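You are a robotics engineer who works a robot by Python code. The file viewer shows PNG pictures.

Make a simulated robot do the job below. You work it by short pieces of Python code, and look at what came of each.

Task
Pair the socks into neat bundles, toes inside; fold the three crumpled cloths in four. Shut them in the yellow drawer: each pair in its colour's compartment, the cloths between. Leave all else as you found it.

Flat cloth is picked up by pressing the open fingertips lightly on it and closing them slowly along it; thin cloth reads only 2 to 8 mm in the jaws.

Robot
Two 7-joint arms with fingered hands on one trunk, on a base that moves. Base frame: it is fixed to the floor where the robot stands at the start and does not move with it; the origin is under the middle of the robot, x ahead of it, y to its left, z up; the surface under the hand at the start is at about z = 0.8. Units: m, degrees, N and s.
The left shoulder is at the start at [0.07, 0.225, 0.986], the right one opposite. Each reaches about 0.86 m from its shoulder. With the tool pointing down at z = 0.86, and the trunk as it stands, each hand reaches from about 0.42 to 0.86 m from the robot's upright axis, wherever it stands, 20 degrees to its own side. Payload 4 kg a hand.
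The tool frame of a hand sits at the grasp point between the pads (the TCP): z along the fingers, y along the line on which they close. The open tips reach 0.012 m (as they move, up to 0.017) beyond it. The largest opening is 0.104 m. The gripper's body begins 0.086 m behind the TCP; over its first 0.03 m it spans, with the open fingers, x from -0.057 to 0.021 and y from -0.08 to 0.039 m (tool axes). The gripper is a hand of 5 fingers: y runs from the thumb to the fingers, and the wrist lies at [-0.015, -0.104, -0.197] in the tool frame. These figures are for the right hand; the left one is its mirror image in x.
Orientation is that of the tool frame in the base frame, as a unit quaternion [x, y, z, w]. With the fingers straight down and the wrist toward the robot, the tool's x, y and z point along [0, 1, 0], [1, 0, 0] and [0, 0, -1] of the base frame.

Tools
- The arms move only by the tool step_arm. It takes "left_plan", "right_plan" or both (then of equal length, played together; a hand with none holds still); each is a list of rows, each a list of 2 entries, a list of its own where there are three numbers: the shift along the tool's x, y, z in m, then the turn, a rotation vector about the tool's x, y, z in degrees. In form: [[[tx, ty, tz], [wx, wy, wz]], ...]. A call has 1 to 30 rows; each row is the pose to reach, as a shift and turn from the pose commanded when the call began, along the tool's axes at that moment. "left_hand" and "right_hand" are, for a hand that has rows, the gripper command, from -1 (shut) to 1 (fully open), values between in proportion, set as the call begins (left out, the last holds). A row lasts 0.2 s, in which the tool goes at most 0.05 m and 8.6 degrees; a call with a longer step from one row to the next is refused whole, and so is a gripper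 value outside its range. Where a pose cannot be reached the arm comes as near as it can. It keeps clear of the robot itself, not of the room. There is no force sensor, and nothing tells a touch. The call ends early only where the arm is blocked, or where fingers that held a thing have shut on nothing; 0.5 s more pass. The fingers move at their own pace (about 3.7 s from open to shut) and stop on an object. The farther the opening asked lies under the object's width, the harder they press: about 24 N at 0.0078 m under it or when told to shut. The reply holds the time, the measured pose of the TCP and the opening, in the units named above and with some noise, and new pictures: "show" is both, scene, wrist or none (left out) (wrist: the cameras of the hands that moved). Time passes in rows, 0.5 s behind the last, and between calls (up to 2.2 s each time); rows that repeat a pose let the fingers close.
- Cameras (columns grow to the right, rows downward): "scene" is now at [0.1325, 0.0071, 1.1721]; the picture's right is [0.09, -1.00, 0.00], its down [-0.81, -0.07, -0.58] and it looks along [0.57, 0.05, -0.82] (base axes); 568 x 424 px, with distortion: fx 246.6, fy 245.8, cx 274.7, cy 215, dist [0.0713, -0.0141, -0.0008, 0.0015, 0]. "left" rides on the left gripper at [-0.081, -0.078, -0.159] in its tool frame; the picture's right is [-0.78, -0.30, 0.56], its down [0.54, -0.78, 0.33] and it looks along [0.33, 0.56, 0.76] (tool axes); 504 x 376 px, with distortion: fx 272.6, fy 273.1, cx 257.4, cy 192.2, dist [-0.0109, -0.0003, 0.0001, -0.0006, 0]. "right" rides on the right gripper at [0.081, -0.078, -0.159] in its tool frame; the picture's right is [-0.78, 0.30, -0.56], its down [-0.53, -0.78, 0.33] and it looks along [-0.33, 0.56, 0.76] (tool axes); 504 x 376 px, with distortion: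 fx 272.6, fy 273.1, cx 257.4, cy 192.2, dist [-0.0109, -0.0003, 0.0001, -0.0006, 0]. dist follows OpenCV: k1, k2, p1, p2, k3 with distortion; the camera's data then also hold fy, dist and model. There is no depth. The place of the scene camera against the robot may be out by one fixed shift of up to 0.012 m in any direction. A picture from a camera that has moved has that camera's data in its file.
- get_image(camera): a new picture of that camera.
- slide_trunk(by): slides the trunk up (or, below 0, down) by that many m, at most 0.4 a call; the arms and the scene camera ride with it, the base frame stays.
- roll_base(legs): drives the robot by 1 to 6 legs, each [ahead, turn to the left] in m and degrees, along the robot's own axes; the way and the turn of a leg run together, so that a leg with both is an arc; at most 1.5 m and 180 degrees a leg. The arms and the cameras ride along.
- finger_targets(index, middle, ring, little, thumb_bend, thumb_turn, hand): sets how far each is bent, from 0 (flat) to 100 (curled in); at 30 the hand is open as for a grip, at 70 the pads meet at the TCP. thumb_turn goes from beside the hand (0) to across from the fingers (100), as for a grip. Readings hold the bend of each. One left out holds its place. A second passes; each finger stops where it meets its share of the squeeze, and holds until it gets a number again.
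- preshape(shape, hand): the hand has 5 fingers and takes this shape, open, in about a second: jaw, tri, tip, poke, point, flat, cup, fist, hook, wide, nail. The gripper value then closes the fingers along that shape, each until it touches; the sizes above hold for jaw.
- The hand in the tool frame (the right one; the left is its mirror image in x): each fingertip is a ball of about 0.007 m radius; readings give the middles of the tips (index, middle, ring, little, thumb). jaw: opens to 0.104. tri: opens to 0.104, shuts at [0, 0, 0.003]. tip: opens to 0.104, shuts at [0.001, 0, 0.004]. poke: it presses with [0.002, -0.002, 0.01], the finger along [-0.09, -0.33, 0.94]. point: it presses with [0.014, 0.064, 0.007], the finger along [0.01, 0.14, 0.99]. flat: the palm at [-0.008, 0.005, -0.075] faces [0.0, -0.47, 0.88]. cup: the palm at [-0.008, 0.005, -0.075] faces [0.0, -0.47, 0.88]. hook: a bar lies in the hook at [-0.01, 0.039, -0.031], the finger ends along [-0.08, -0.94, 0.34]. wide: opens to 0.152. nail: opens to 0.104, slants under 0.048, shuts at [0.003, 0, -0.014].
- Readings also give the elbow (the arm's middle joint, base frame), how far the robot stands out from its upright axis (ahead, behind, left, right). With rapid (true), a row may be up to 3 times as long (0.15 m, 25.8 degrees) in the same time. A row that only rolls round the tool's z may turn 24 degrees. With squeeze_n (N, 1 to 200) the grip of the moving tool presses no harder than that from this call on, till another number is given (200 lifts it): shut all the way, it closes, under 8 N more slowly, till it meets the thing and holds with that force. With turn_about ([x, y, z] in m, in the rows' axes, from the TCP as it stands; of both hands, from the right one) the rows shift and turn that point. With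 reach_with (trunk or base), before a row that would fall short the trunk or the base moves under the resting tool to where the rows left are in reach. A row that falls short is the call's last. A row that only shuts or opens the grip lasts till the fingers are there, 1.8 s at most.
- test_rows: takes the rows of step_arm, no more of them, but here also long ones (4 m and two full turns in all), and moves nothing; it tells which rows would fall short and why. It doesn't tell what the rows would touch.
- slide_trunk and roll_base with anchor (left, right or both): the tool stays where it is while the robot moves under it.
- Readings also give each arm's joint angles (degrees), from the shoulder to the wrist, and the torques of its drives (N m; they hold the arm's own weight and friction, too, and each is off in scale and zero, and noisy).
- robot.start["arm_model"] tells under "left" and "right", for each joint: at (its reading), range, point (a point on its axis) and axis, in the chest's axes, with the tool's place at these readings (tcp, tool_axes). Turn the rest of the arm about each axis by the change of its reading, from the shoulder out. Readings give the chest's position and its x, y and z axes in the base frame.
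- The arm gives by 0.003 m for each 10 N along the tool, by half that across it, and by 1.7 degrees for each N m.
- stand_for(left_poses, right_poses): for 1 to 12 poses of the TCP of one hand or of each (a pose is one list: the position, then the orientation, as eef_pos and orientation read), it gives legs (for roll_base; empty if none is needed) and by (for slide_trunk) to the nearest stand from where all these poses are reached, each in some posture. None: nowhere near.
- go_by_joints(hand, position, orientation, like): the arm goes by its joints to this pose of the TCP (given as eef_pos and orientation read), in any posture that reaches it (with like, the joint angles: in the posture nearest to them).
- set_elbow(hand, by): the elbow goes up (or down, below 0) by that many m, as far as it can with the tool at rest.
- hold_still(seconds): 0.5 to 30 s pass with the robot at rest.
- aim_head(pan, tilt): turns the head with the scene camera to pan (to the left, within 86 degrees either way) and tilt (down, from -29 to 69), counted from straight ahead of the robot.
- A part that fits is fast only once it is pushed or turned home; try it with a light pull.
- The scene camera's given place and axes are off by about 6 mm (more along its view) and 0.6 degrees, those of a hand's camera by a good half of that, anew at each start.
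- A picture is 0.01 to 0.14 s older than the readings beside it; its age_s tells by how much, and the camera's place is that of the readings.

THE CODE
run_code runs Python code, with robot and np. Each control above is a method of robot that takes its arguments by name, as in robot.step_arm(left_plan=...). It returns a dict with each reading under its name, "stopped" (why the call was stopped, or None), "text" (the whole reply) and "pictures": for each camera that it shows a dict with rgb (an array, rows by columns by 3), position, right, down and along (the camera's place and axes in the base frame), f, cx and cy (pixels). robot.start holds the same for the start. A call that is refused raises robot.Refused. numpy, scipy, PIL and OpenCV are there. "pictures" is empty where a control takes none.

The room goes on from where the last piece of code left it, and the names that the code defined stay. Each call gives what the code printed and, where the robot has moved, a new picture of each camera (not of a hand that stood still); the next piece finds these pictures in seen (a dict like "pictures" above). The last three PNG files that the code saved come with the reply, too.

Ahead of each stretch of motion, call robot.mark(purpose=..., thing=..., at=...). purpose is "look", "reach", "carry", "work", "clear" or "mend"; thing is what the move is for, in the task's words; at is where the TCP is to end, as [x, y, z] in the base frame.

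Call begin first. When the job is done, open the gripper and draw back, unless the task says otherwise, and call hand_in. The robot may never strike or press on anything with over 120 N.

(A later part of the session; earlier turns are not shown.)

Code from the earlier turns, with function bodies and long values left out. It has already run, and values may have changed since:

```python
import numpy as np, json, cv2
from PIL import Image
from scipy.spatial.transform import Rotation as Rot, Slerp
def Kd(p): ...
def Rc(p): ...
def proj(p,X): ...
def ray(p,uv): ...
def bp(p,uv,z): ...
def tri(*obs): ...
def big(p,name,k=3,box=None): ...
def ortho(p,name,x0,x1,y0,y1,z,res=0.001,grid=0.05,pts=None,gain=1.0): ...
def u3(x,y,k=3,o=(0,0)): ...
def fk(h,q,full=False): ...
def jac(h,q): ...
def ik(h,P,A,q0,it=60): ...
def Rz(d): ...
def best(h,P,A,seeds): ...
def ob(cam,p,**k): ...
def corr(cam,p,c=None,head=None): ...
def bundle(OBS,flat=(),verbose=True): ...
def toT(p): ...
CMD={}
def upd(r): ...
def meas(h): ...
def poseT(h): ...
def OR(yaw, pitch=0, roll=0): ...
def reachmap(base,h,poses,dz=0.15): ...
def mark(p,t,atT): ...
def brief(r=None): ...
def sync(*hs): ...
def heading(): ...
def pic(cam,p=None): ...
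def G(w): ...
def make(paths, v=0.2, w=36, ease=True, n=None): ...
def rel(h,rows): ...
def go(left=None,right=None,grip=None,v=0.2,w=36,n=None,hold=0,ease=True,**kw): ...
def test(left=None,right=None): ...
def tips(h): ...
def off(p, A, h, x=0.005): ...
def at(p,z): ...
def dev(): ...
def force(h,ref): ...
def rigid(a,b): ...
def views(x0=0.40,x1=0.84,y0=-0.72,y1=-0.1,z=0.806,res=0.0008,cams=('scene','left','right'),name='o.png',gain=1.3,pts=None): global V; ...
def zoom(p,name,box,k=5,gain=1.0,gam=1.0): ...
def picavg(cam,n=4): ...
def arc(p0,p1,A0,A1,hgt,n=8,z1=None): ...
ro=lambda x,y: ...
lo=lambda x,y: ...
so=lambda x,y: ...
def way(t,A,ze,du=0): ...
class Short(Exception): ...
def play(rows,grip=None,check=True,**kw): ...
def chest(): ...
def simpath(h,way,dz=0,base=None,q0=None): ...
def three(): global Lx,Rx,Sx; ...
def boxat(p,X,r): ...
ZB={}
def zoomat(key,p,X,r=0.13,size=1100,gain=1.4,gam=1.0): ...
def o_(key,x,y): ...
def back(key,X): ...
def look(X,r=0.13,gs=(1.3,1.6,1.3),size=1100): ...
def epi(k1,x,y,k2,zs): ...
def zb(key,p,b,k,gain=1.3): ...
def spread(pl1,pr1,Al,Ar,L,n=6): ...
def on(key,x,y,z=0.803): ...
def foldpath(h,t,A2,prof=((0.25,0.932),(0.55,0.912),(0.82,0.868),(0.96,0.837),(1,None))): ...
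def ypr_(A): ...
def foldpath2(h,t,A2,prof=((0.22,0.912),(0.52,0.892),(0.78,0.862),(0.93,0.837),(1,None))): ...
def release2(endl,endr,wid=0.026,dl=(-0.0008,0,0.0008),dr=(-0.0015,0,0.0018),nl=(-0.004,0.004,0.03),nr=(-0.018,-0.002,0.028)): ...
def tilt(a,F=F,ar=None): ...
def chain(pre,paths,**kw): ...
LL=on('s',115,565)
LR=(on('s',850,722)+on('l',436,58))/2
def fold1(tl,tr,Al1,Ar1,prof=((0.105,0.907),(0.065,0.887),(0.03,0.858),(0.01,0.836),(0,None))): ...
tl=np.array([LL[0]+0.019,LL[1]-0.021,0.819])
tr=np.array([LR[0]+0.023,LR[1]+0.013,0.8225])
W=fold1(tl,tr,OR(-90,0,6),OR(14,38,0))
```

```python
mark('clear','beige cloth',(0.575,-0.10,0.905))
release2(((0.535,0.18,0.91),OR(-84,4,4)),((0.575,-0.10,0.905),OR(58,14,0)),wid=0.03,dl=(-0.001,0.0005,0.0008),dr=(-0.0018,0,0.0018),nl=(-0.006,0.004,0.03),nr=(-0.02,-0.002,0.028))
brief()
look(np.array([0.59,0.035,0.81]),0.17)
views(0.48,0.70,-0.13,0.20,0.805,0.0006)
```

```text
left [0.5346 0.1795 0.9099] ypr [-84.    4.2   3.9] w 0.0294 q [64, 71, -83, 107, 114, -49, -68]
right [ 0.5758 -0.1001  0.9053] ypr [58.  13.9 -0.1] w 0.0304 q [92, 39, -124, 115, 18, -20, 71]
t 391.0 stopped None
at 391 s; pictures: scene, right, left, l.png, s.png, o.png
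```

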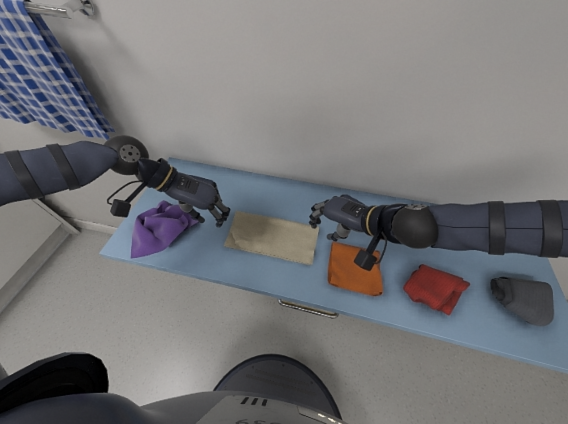

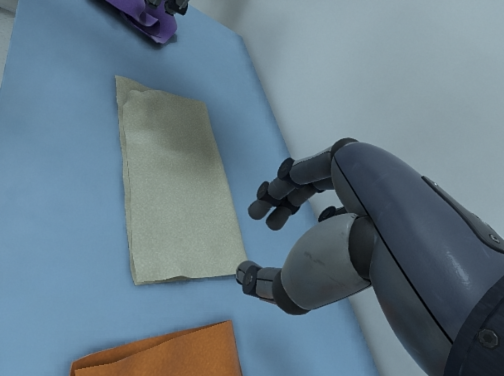

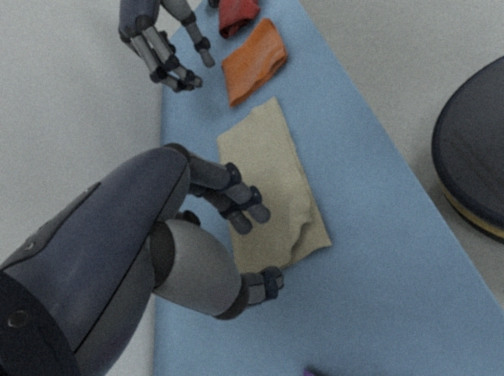

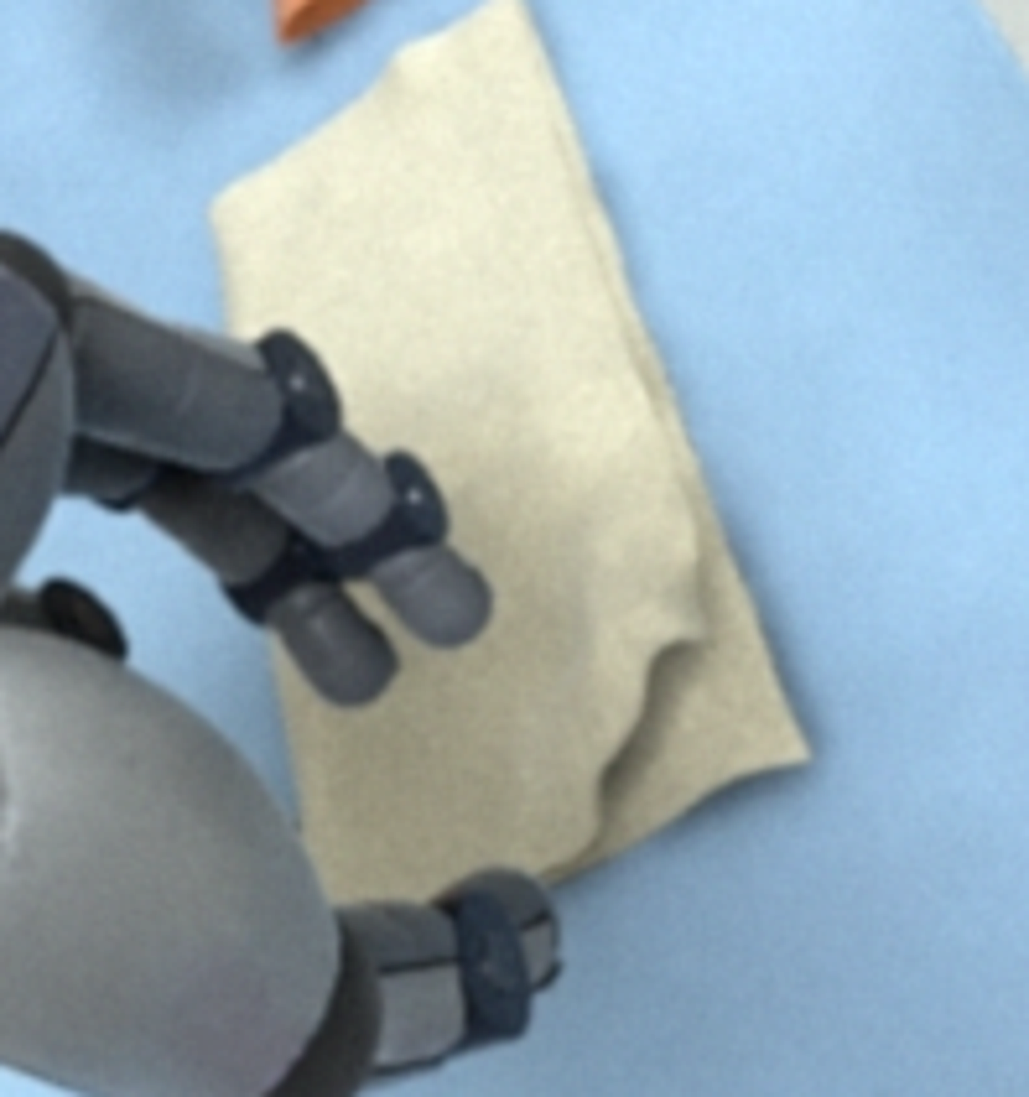

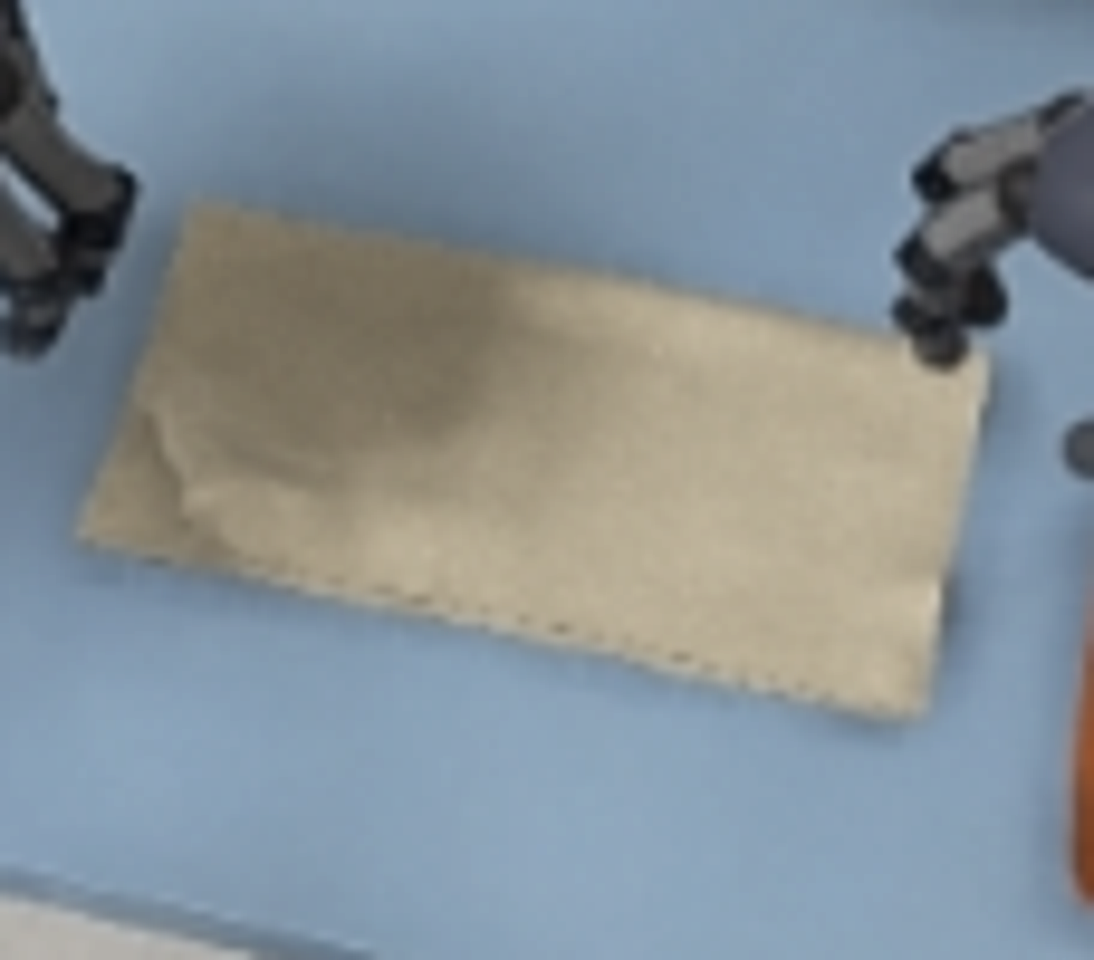

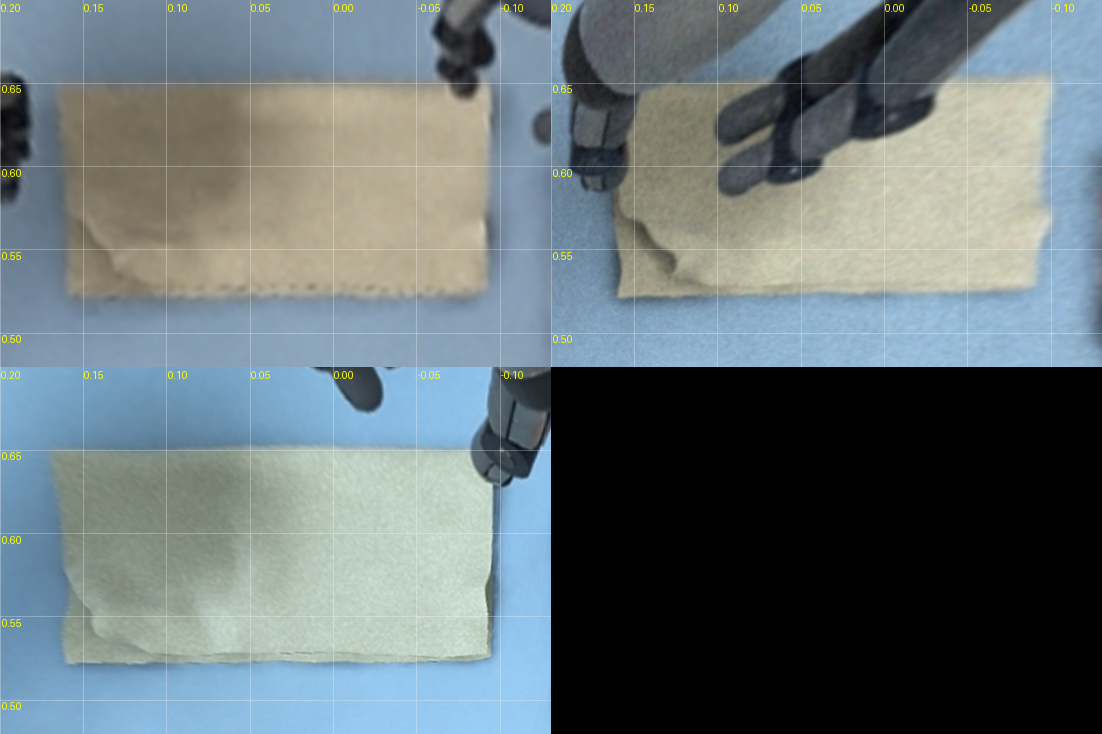

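```python
X=np.array([0.545,0.135,0.808])
Rx=picavg('right',6); Lx=picavg('left',16); Sx=picavg('scene',10)
def zc(key,p,X,r,size=900):
    b=boxat(p,X,r); k=round(size/max(b[2]-b[0],b[3]-b[1]),1); ZB[key]=(p,b,k)
    a=np.array(Image.fromarray(p['rgb']).crop(b).resize((int((b[2]-b[0])*k),int((b[3]-b[1])*k)),Image.BICUBIC)).astype(float)
    lo,hi=np.percentile(a,0.5),np.percentile(a,99.5); Image.fromarray(np.clip((a-lo)/(hi-lo)*255,0,255).astype(np.uint8)).save(key+'.png')
zc('r',Rx,X,0.045); zc('l',Lx,X,0.045); zc('s',Sx,X,0.045)
```

```text
at 391 s; pictures: r.png, l.png, s.png
```

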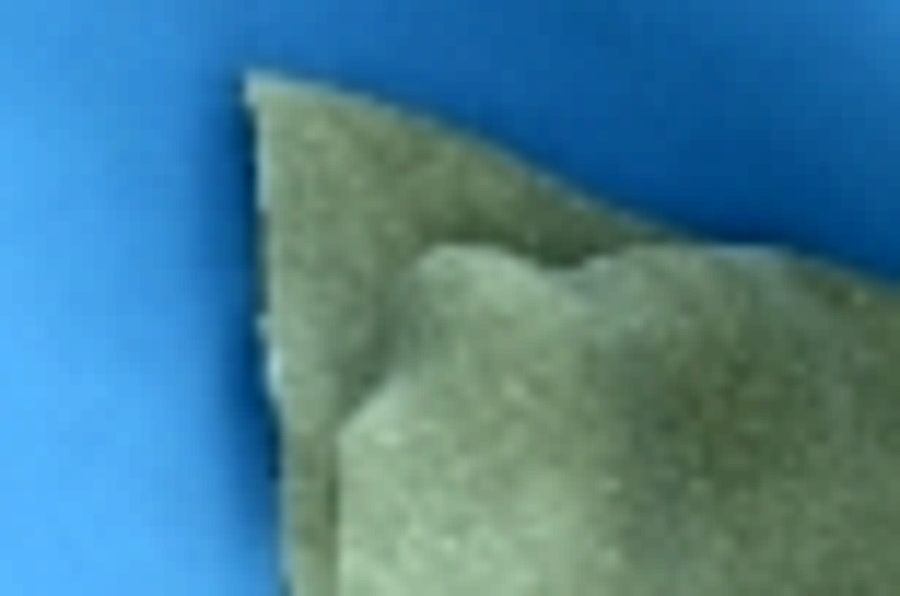

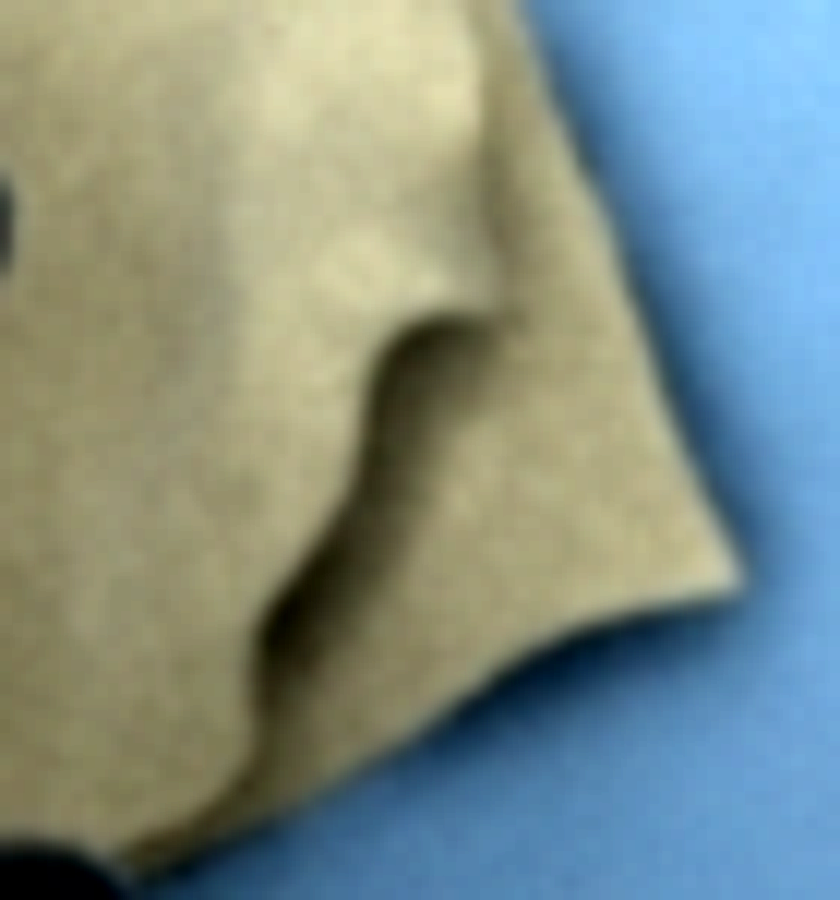

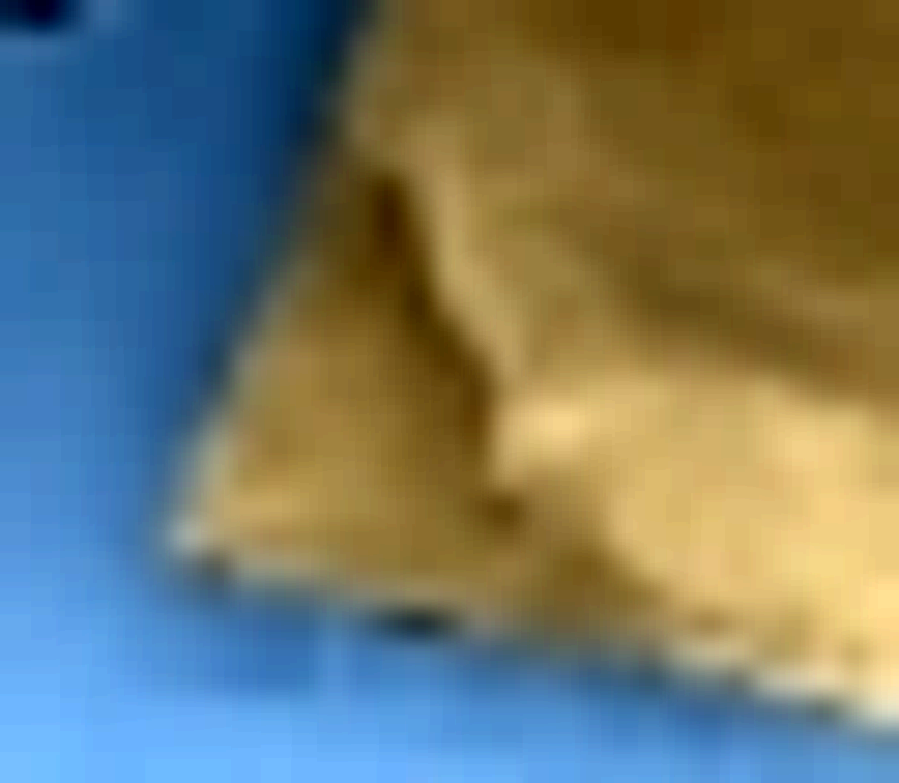

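```python
def m2_down(PL,PR,yaw=0,wid=0.043):
    Al=OR(-90+yaw,-0.3,3); Ar=OR(90+yaw,0.8,7); R=Rz(yaw)
    wl=[(at(PL,0.87)+R@[-0.006,0.035,0],OR(-87+yaw,1,3)),(at(PL,0.832),Al),(PL,Al)]
    wr=[(at(PR,0.87)+R@[0.002,-0.03,0],OR(86+yaw,2,7)),(at(PR,0.832),Ar),(PR,Ar)]
    return wl,wr
PL=np.array([0.551,0.038,0.8108]); PR=np.array([0.637,0.040,0.8108])
wl,wr=m2_down(PL,PR)
fl=[(at(PL,0.94),OR(-90,0,5)),(PL+[-0.065,-0.112,0.014],OR(-90,-16,5))]; fr=[(at(PR,0.94),OR(90,0,5)),(PR+[-0.065,-0.112,0.014],OR(90,27,5))]
test(left=wl+fl,right=wr+fr)
mark('reach','beige cloth',PL)
go(left=wl,right=wr,grip={'left':0.043,'right':0.043},v=0.13)
brief(); dev(); print(tips('left').round(4)[[0,1,4]],tips('right').round(4)[[0,1,4]])
```

```text
every row is in reach
left fingertips at the last pose, as now bent (base frame): [[0.486, 0.024, 0.814], [0.504, 0.028, 0.816], [0.511, 0.042, 0.881], [0.523, 0.043, 0.889], [0.484, 0.068, 0.828]]
right fingertips at the last pose, as now bent (base frame): [[0.559, 0.086, 0.832], [0.575, 0.092, 0.831], [0.609, 0.046, 0.869], [0.622, 0.046, 0.874], [0.577, 0.05, 0.812]]
left [0.5509 0.0366 0.8135] ypr [-89.7  -0.    3.4] w 0.0406 q [62, 45, -93, 98, 94, -41, -51]
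right [0.6361 0.0401 0.8129] ypr [90.1  0.7  6.8] w 0.0429 q [85, -8, -140, 48, -4, 38, 101]
t 393.3 stopped None
left dev mm [-0.1 -1.4  2.7] deg [-0.26 -0.35  0.25] w 0.0406 tau [7.23, 2.61, 4.6, 1.49, -0.27, -0.05, 0.06] bend [54.0, 54.0, 95.0, 96.0, 54.0, 100.0]
right dev mm [-0.9  0.1  2.1] deg [-0.07 -0.16  0.11] w 0.0429 tau [16.52, -0.81, 2.46, -2.73, 0.26, -0.03, 0.06] bend [53.0, 54.0, 95.0, 96.0, 54.0, 100.0]
[[0.542  0.0084 0.8103]
 [0.5602 0.0093 0.8096]
 [0.5513 0.0659 0.8106]] [[0.6262 0.0691 0.8107]
 [0.6441 0.0682 0.809 ]
 [0.6361 0.0097 0.8089]]
at 393 s; pictures: scene, right, left
```

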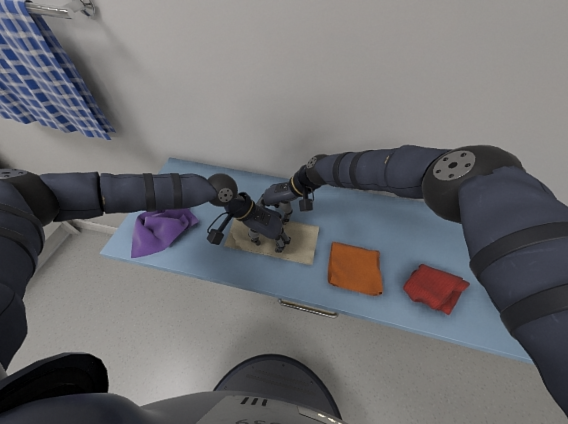

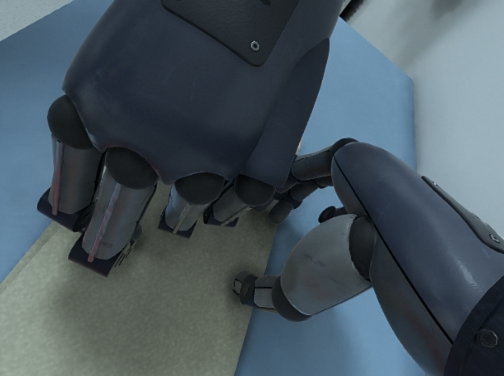

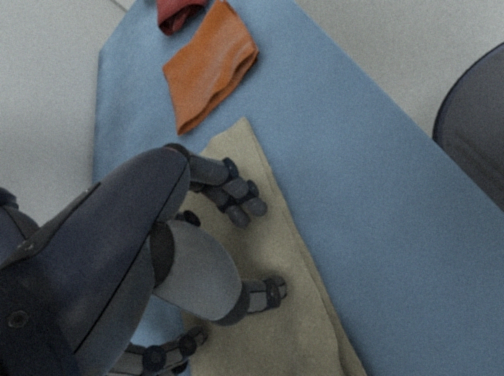

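```python
mark('work','beige cloth',at(PL,0.848))
Al=CMD['left'][1]; Ar=CMD['right'][1]
play({'left':[(PL+[0,0,-0.0002],Al)]*10,'right':[(PR+[0,0,-0.0002],Ar)]*10},{'left':0,'right':0},squeeze_n=10)
dev()
go(left=[(at(PL,0.848),Al)],right=[(at(PR,0.848),Ar)],v=0.08)
Lx=picavg('left',8); zc('l',Lx,PL+[0,0,0.02],0.08)
Sx=picavg('scene',3); zoomat('s',Sx,PL+[0.02,0,0.02],0.15,1000,1.3)
```

```text
left dev mm [ 0.6 -1.5  3.7] deg [-0.17 -0.6   0.25] w 0.0 tau [6.83, 2.53, 3.71, 2.09, 0.01, -0.63, 0.26] bend [69.0, 69.0, 100.0, 100.0, 70.0, 100.0]
right dev mm [-2.3  1.3  3.3] deg [ 0.06 -0.06  0.1 ] w 0.0 tau [16.53, 1.38, 1.27, -4.68, -0.34, -0.99, -0.27] bend [68.0, 71.0, 100.0, 100.0, 70.0, 100.0]
at 399 s; pictures: scene, right, left, l.png, s.png
```

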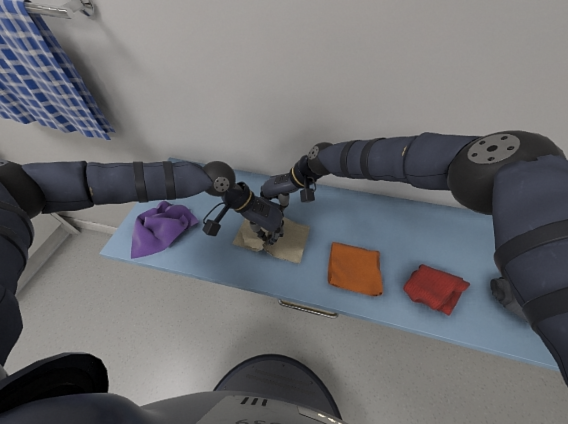

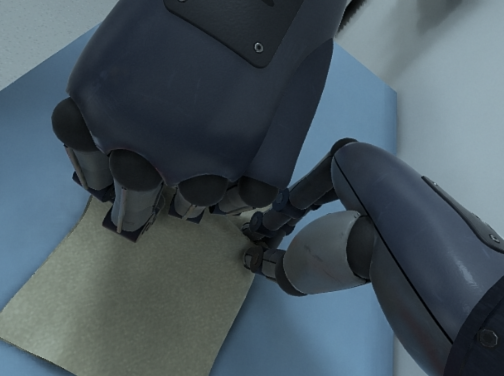

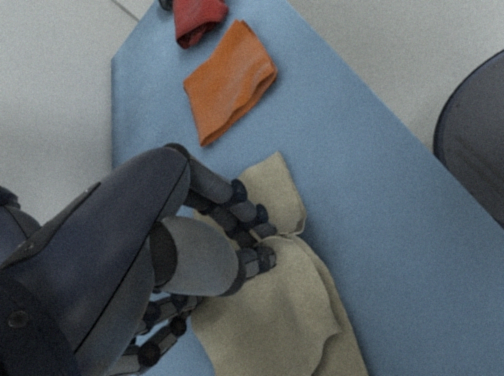

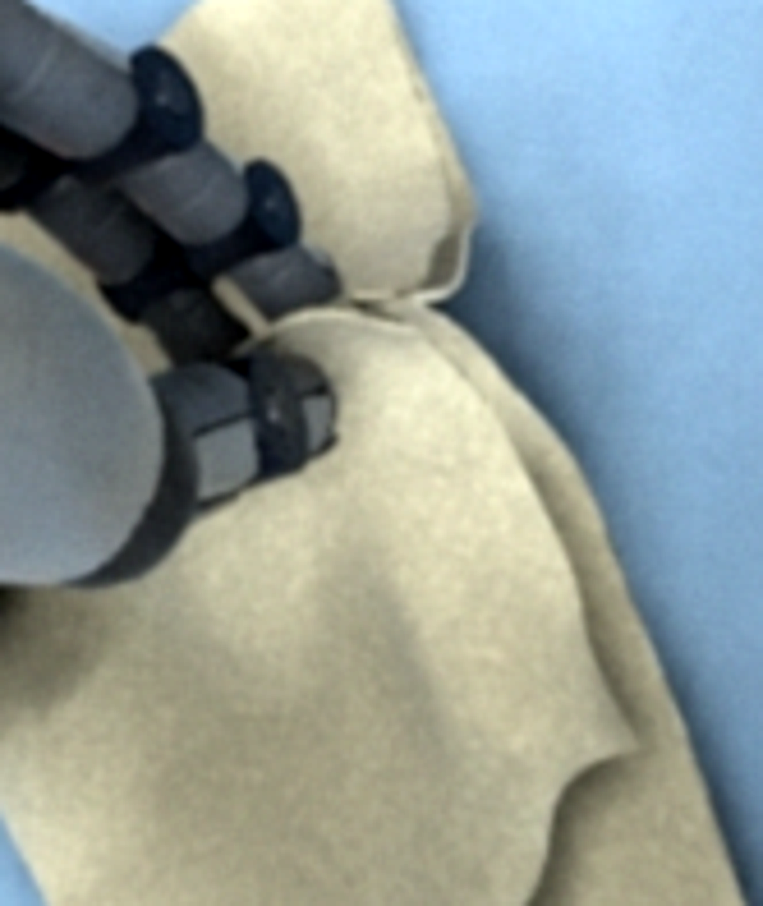

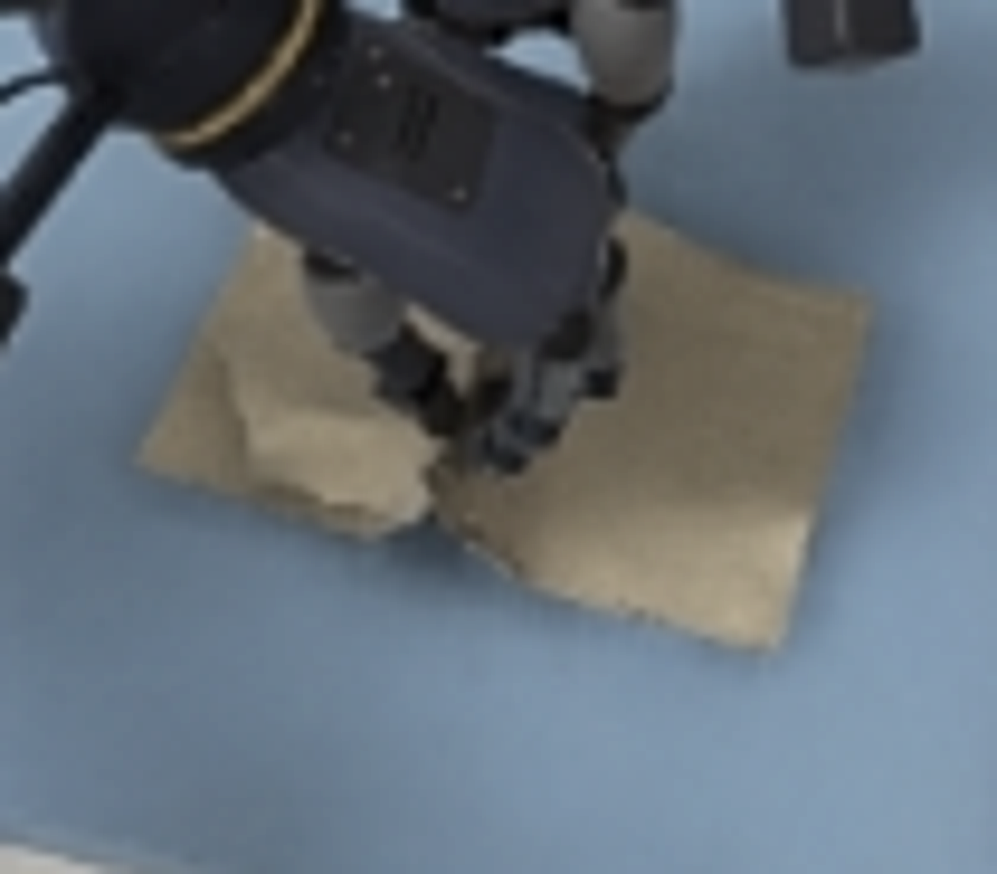

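```python
import inspect
brief()
print(PL,PR)
```

```text
left [0.5518 0.0378 0.8484] ypr [-89.9  -0.3   3.4] w 0.0 q [66, 47, -92, 102, 94, -44, -47]
right [0.6353 0.041  0.847 ] ypr [90.1  0.6  7.1] w 0.0 q [88, -4, -132, 54, -17, 38, 110]
t 398.9 stopped None
[0.551  0.038  0.8108] [0.637  0.04   0.8108]
at 399 s; pictures: none, as the robot has not moved
```

```python
mark('work','beige cloth',(PL[0]-0.065,PL[1],0.938))
wl=[(at(PL,0.90),OR(-90,0,4)),(at(PL,0.928)+[-0.018,0,0],OR(-90,0,5)),(at(PL,0.938)+[-0.065,0,0],OR(-90,0,5))]
wr=[(at(PR,0.90),OR(90,0,6)),(at(PR,0.928)+[-0.018,0,0],OR(90,0,5)),(at(PR,0.938)+[-0.068,0,0],OR(90,0,5))]
go(left=wl,right=wr,v=0.10)
brief()
look((0.53,0.04,0.875),0.13)
```

```text
left [0.4861 0.0378 0.9375] ypr [-89.9  -0.2   4.9] w 0.0 q [73, 57, -90, 124, 87, -48, -30]
right [0.5687 0.0403 0.9378] ypr [90.3  0.1  4.8] w 0.0 q [103, 5, -127, 85, -35, 26, 135]
t 400.9 stopped None
at 402 s; pictures: scene, right, left, r.png, l.png, s.png
```

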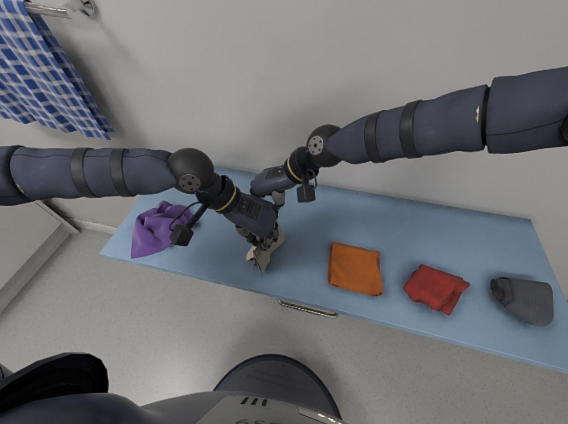

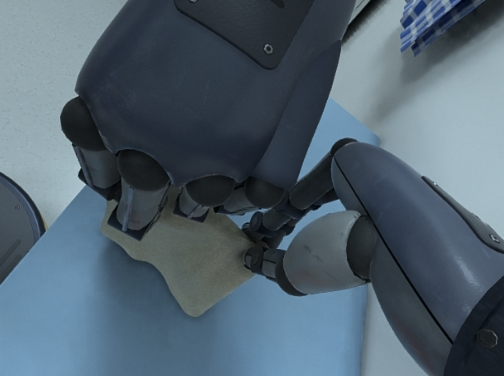

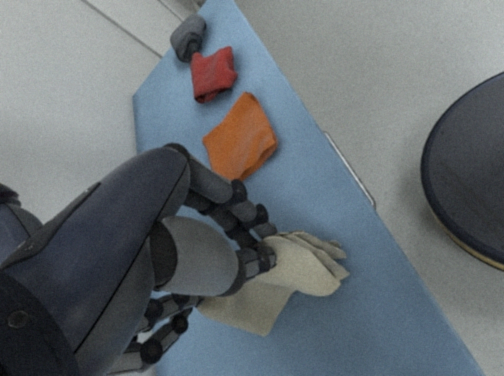

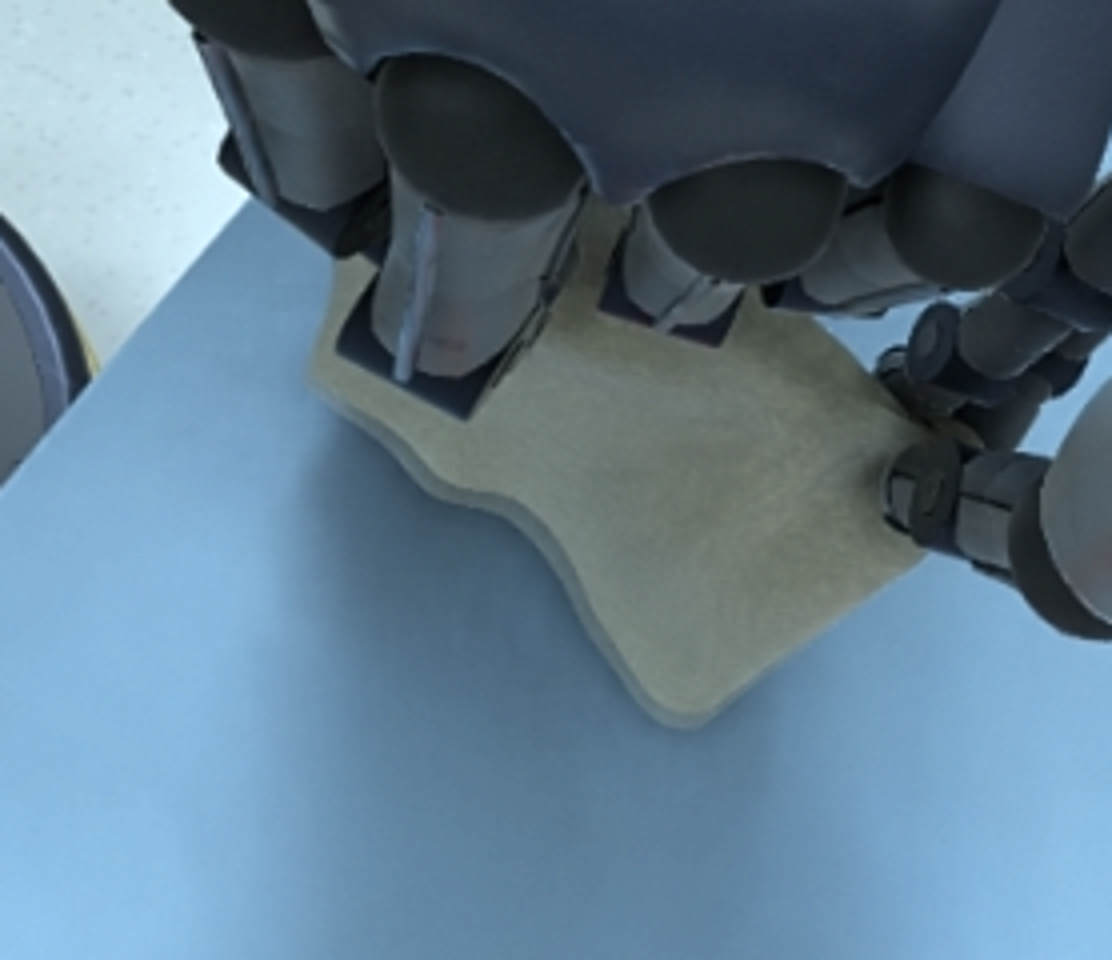

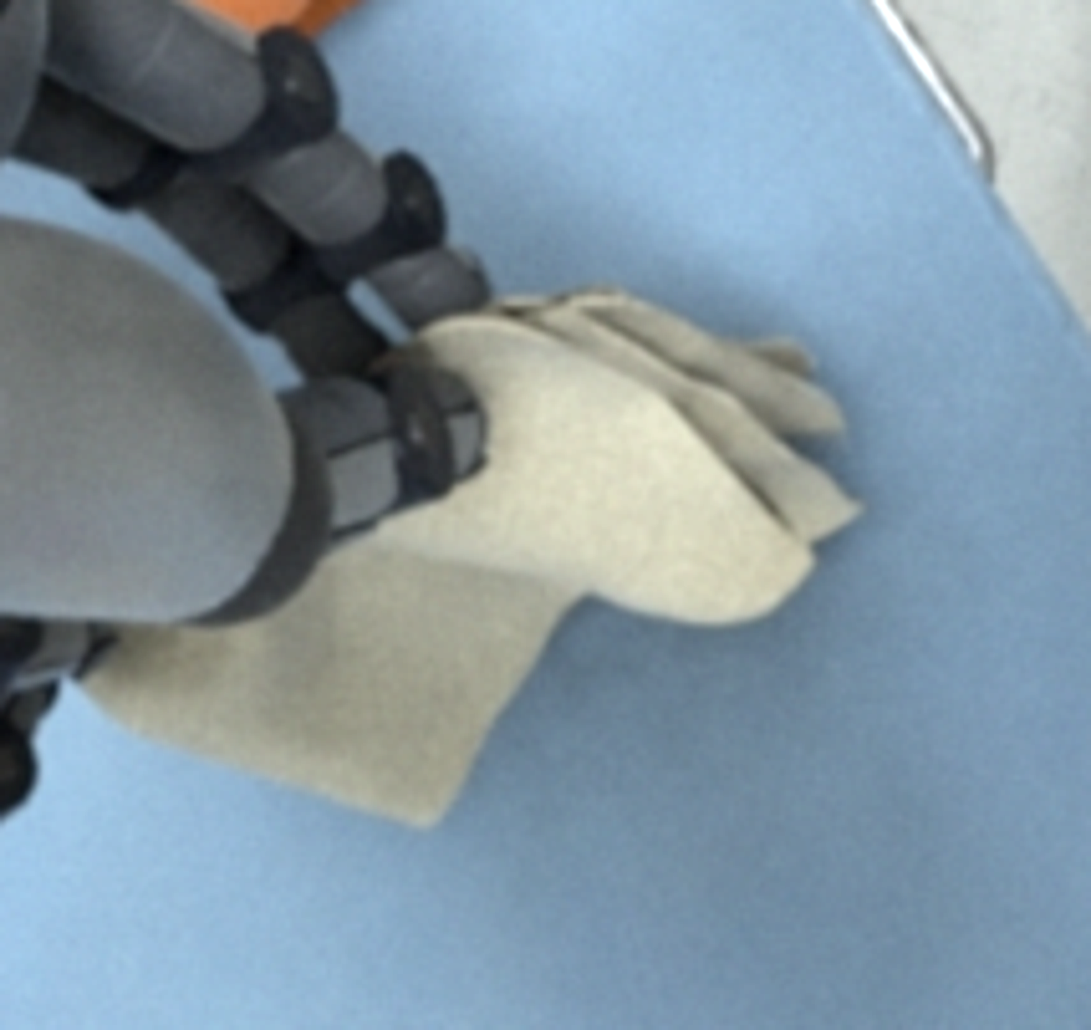

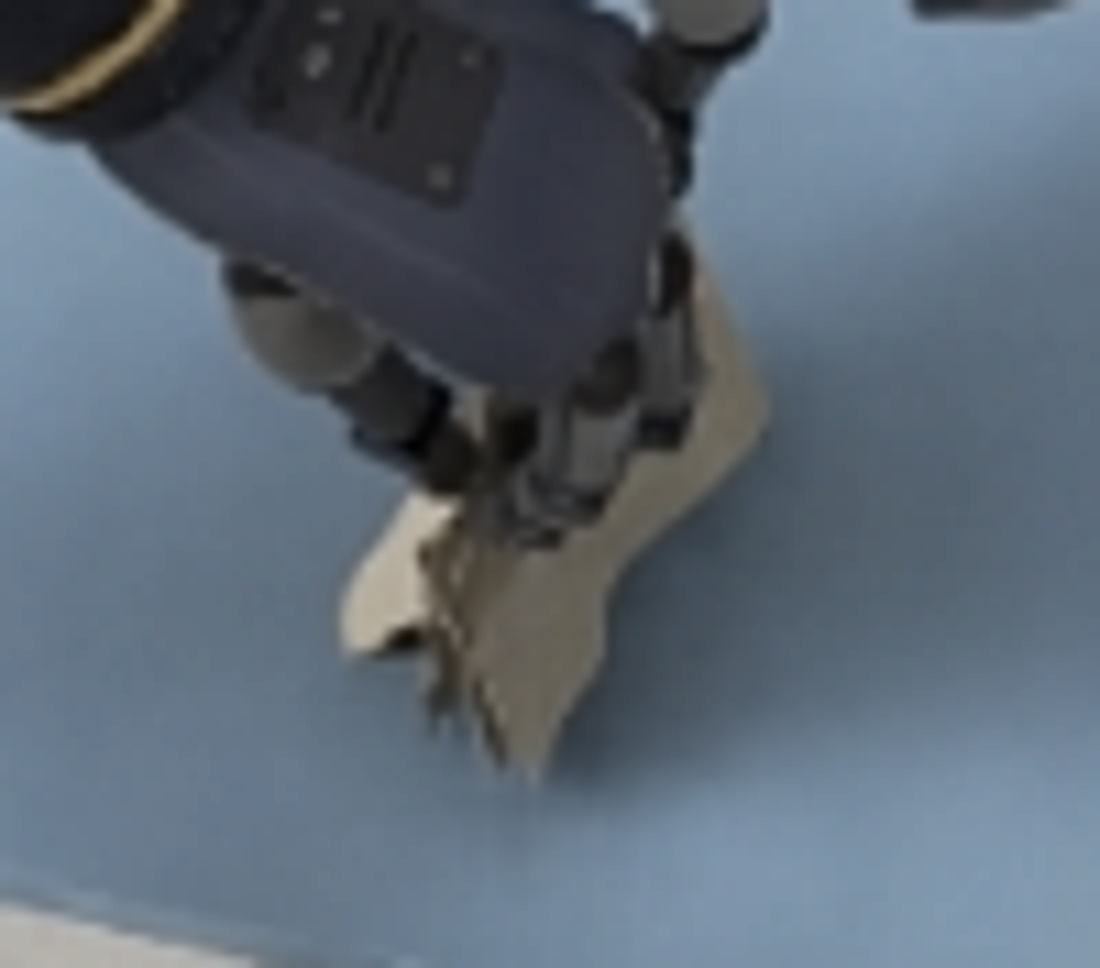

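```python
pl,Al=CMD['left']; pr,Ar=CMD['right']
prof=[(0.006,0.917,.25),(-0.03,0.899,.55),(-0.07,0.866,.85),(-0.102,0.835,1),(-0.111,0.825,1)]
wl=[(at(pl,z)+[0,dv,0],OR(-90,-16*k,5)) for dv,z,k in prof]
wr=[(at(pr,z)+[0,dv,0],OR(90,27*k,5)) for dv,z,k in prof]
mark('work','beige cloth',wl[-1][0])
go(left=wl,right=wr,v=0.075,w=24)
brief()
look((0.53,-0.01,0.81),0.13)
```

```text
left [ 0.4863 -0.0738  0.8247] ypr [-90.1 -16.2   5. ] w 0.0 q [67, 24, -99, 107, 61, -58, -6]
right [ 0.5689 -0.071   0.8247] ypr [89.9 27.1  5.1] w 0.0 q [61, 34, -97, 80, -30, 36, 85]
t 405.1 stopped None
at 405 s; pictures: scene, right, left, r.png, l.png, s.png
```

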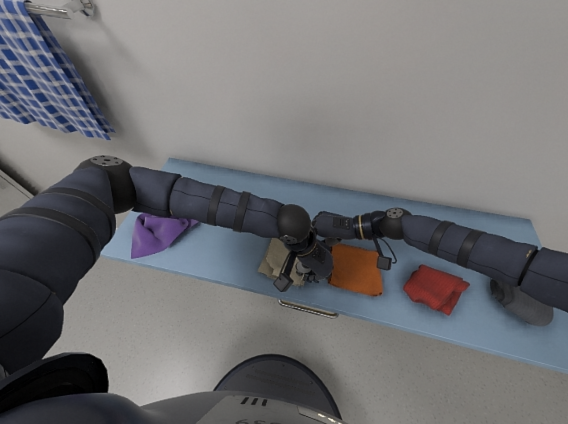

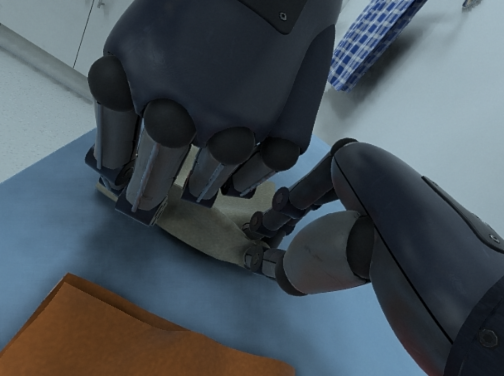

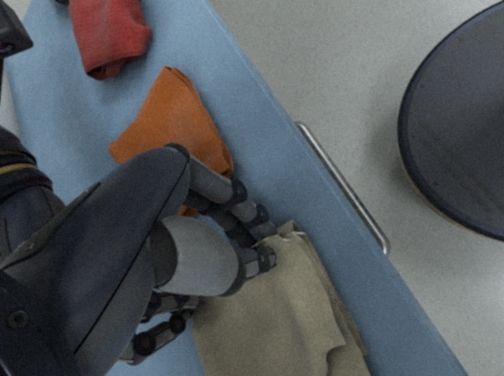

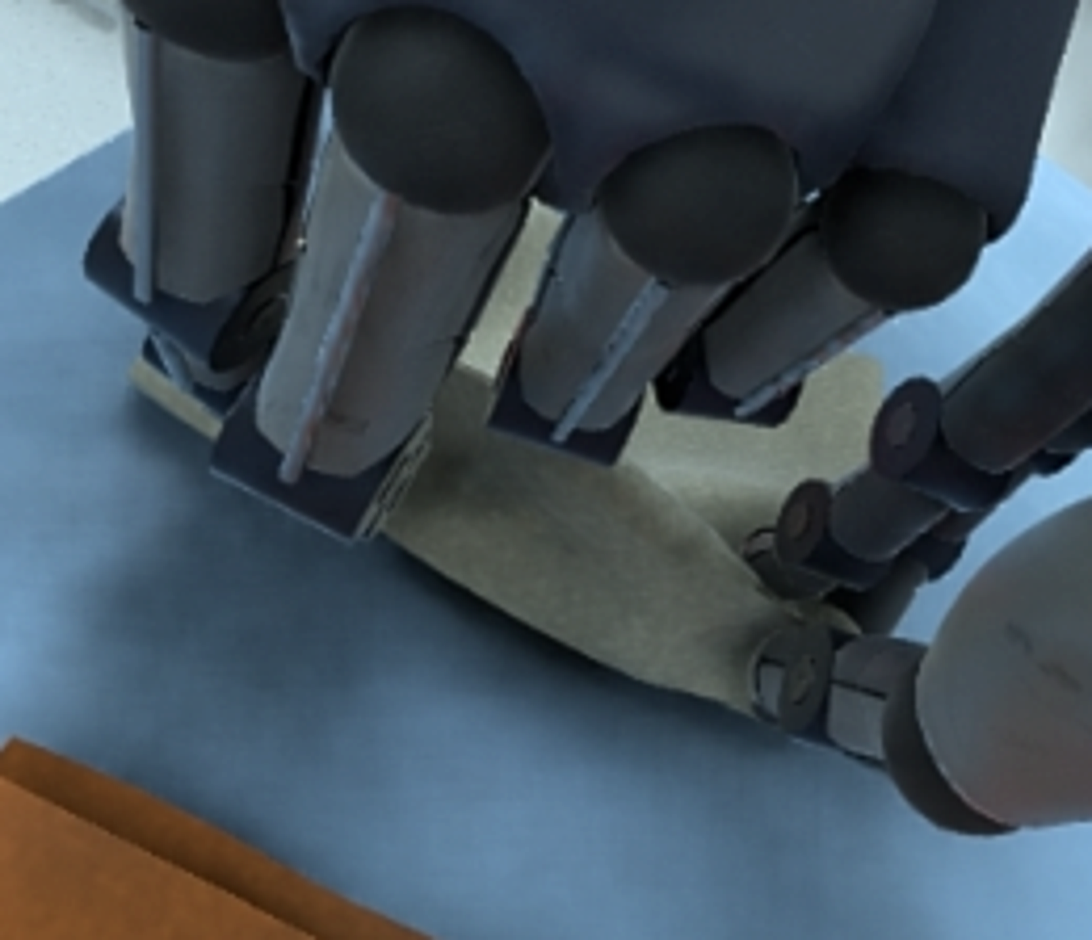

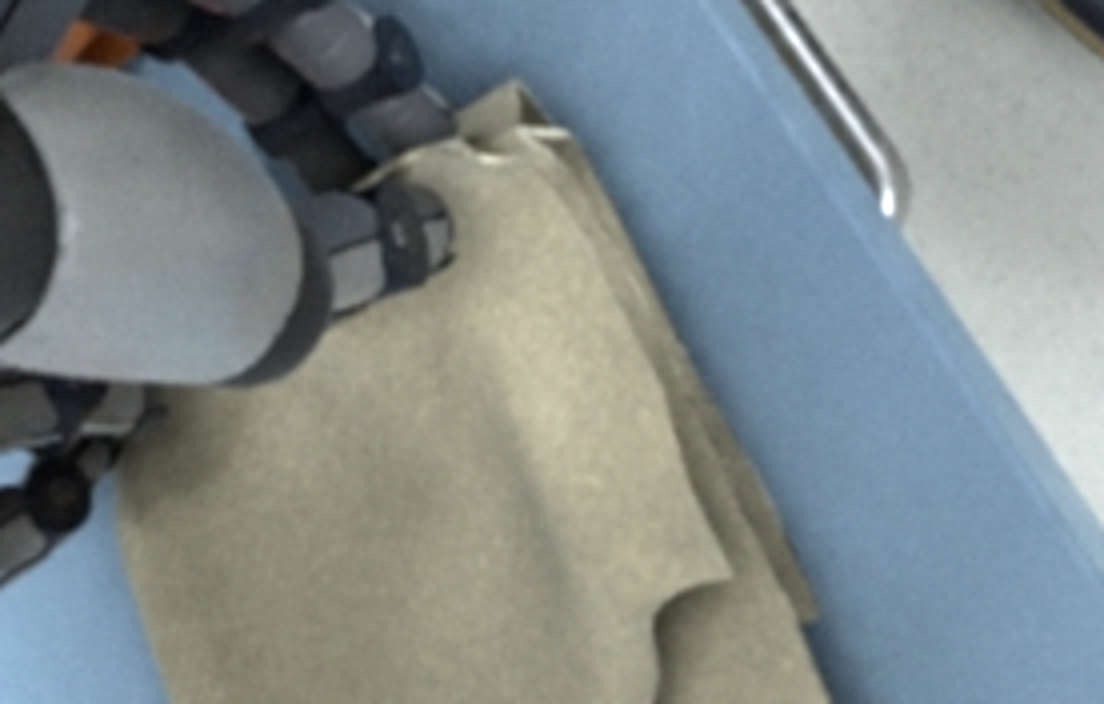

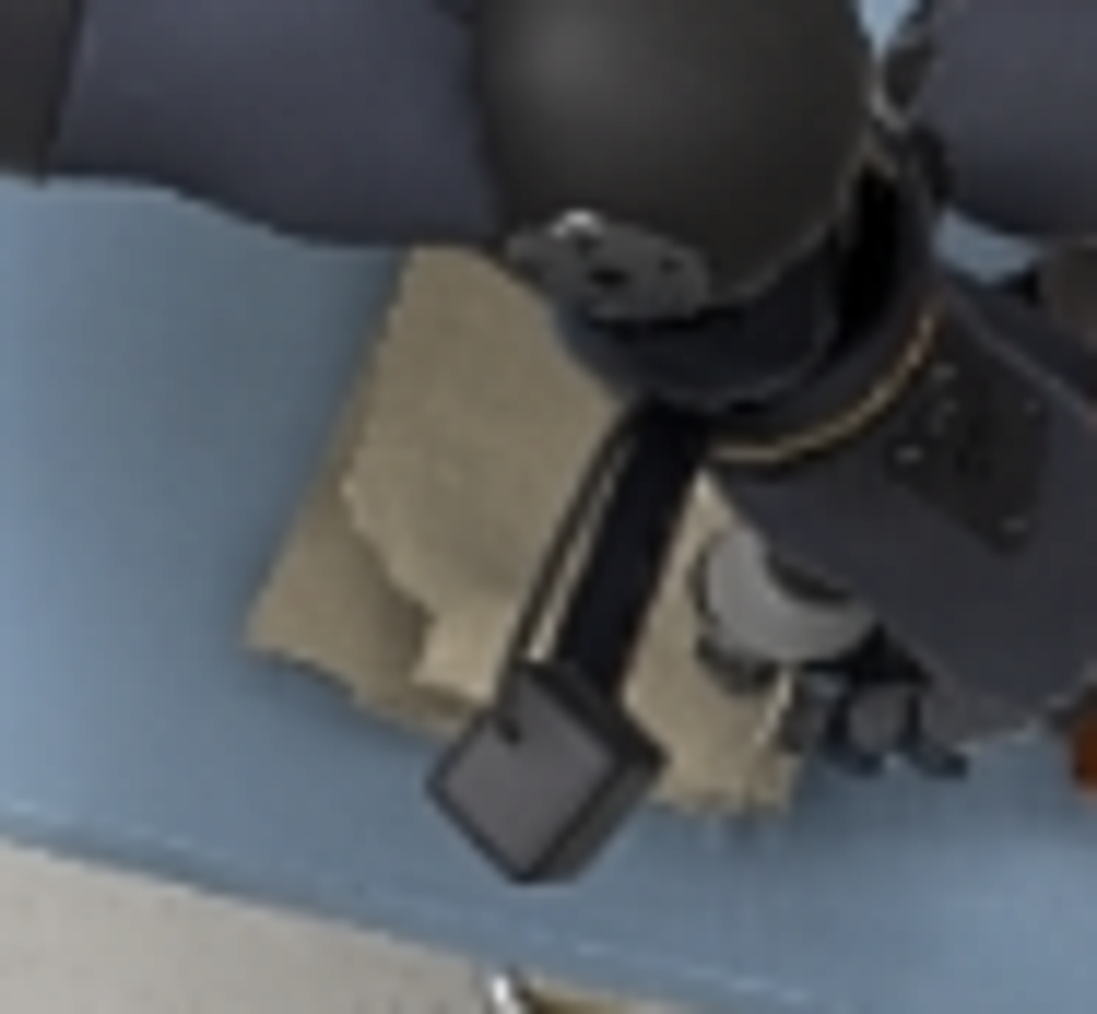

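```python
pl,Al=CMD['left']; pr,Ar=CMD['right']
pre={'left':[(pl+np.array([0,-0.002,0.001])*k,Al) for k in range(1,5)],'right':[(pr+np.array([0,-0.002,0.001])*k,Ar) for k in range(1,5)]}
paths={'left':[(pl+[-0.002,-0.012,0.03],Al),((0.455,-0.02,0.885),OR(-72,0,3)),((0.425,0.045,0.895),OR(-45,15,0))],
       'right':[(pr+[0.002,-0.012,0.03],Ar),((0.565,-0.075,0.885),OR(80,22,5)),((0.55,-0.06,0.895),OR(66,20,5))]}
rows=chain(pre,paths)
print(len(rows['left']))
mark('clear','beige cloth',paths['left'][-1][0])
play(rows,{'left':0.03,'right':0.03})
brief()
look((0.50,0.01,0.81),0.10)
```

```text
14
left [0.4248 0.0447 0.8949] ypr [-45.2  15.1   0.1] w 0.0317 q [32, 69, -78, 143, 6, -38, 50]
right [ 0.5501 -0.0601  0.895 ] ypr [65.9 20.   4.9] w 0.0307 q [91, 34, -129, 111, -30, -11, 118]
t 408.4 stopped None
at 408 s; pictures: scene, right, left, r.png, l.png, s.png
```

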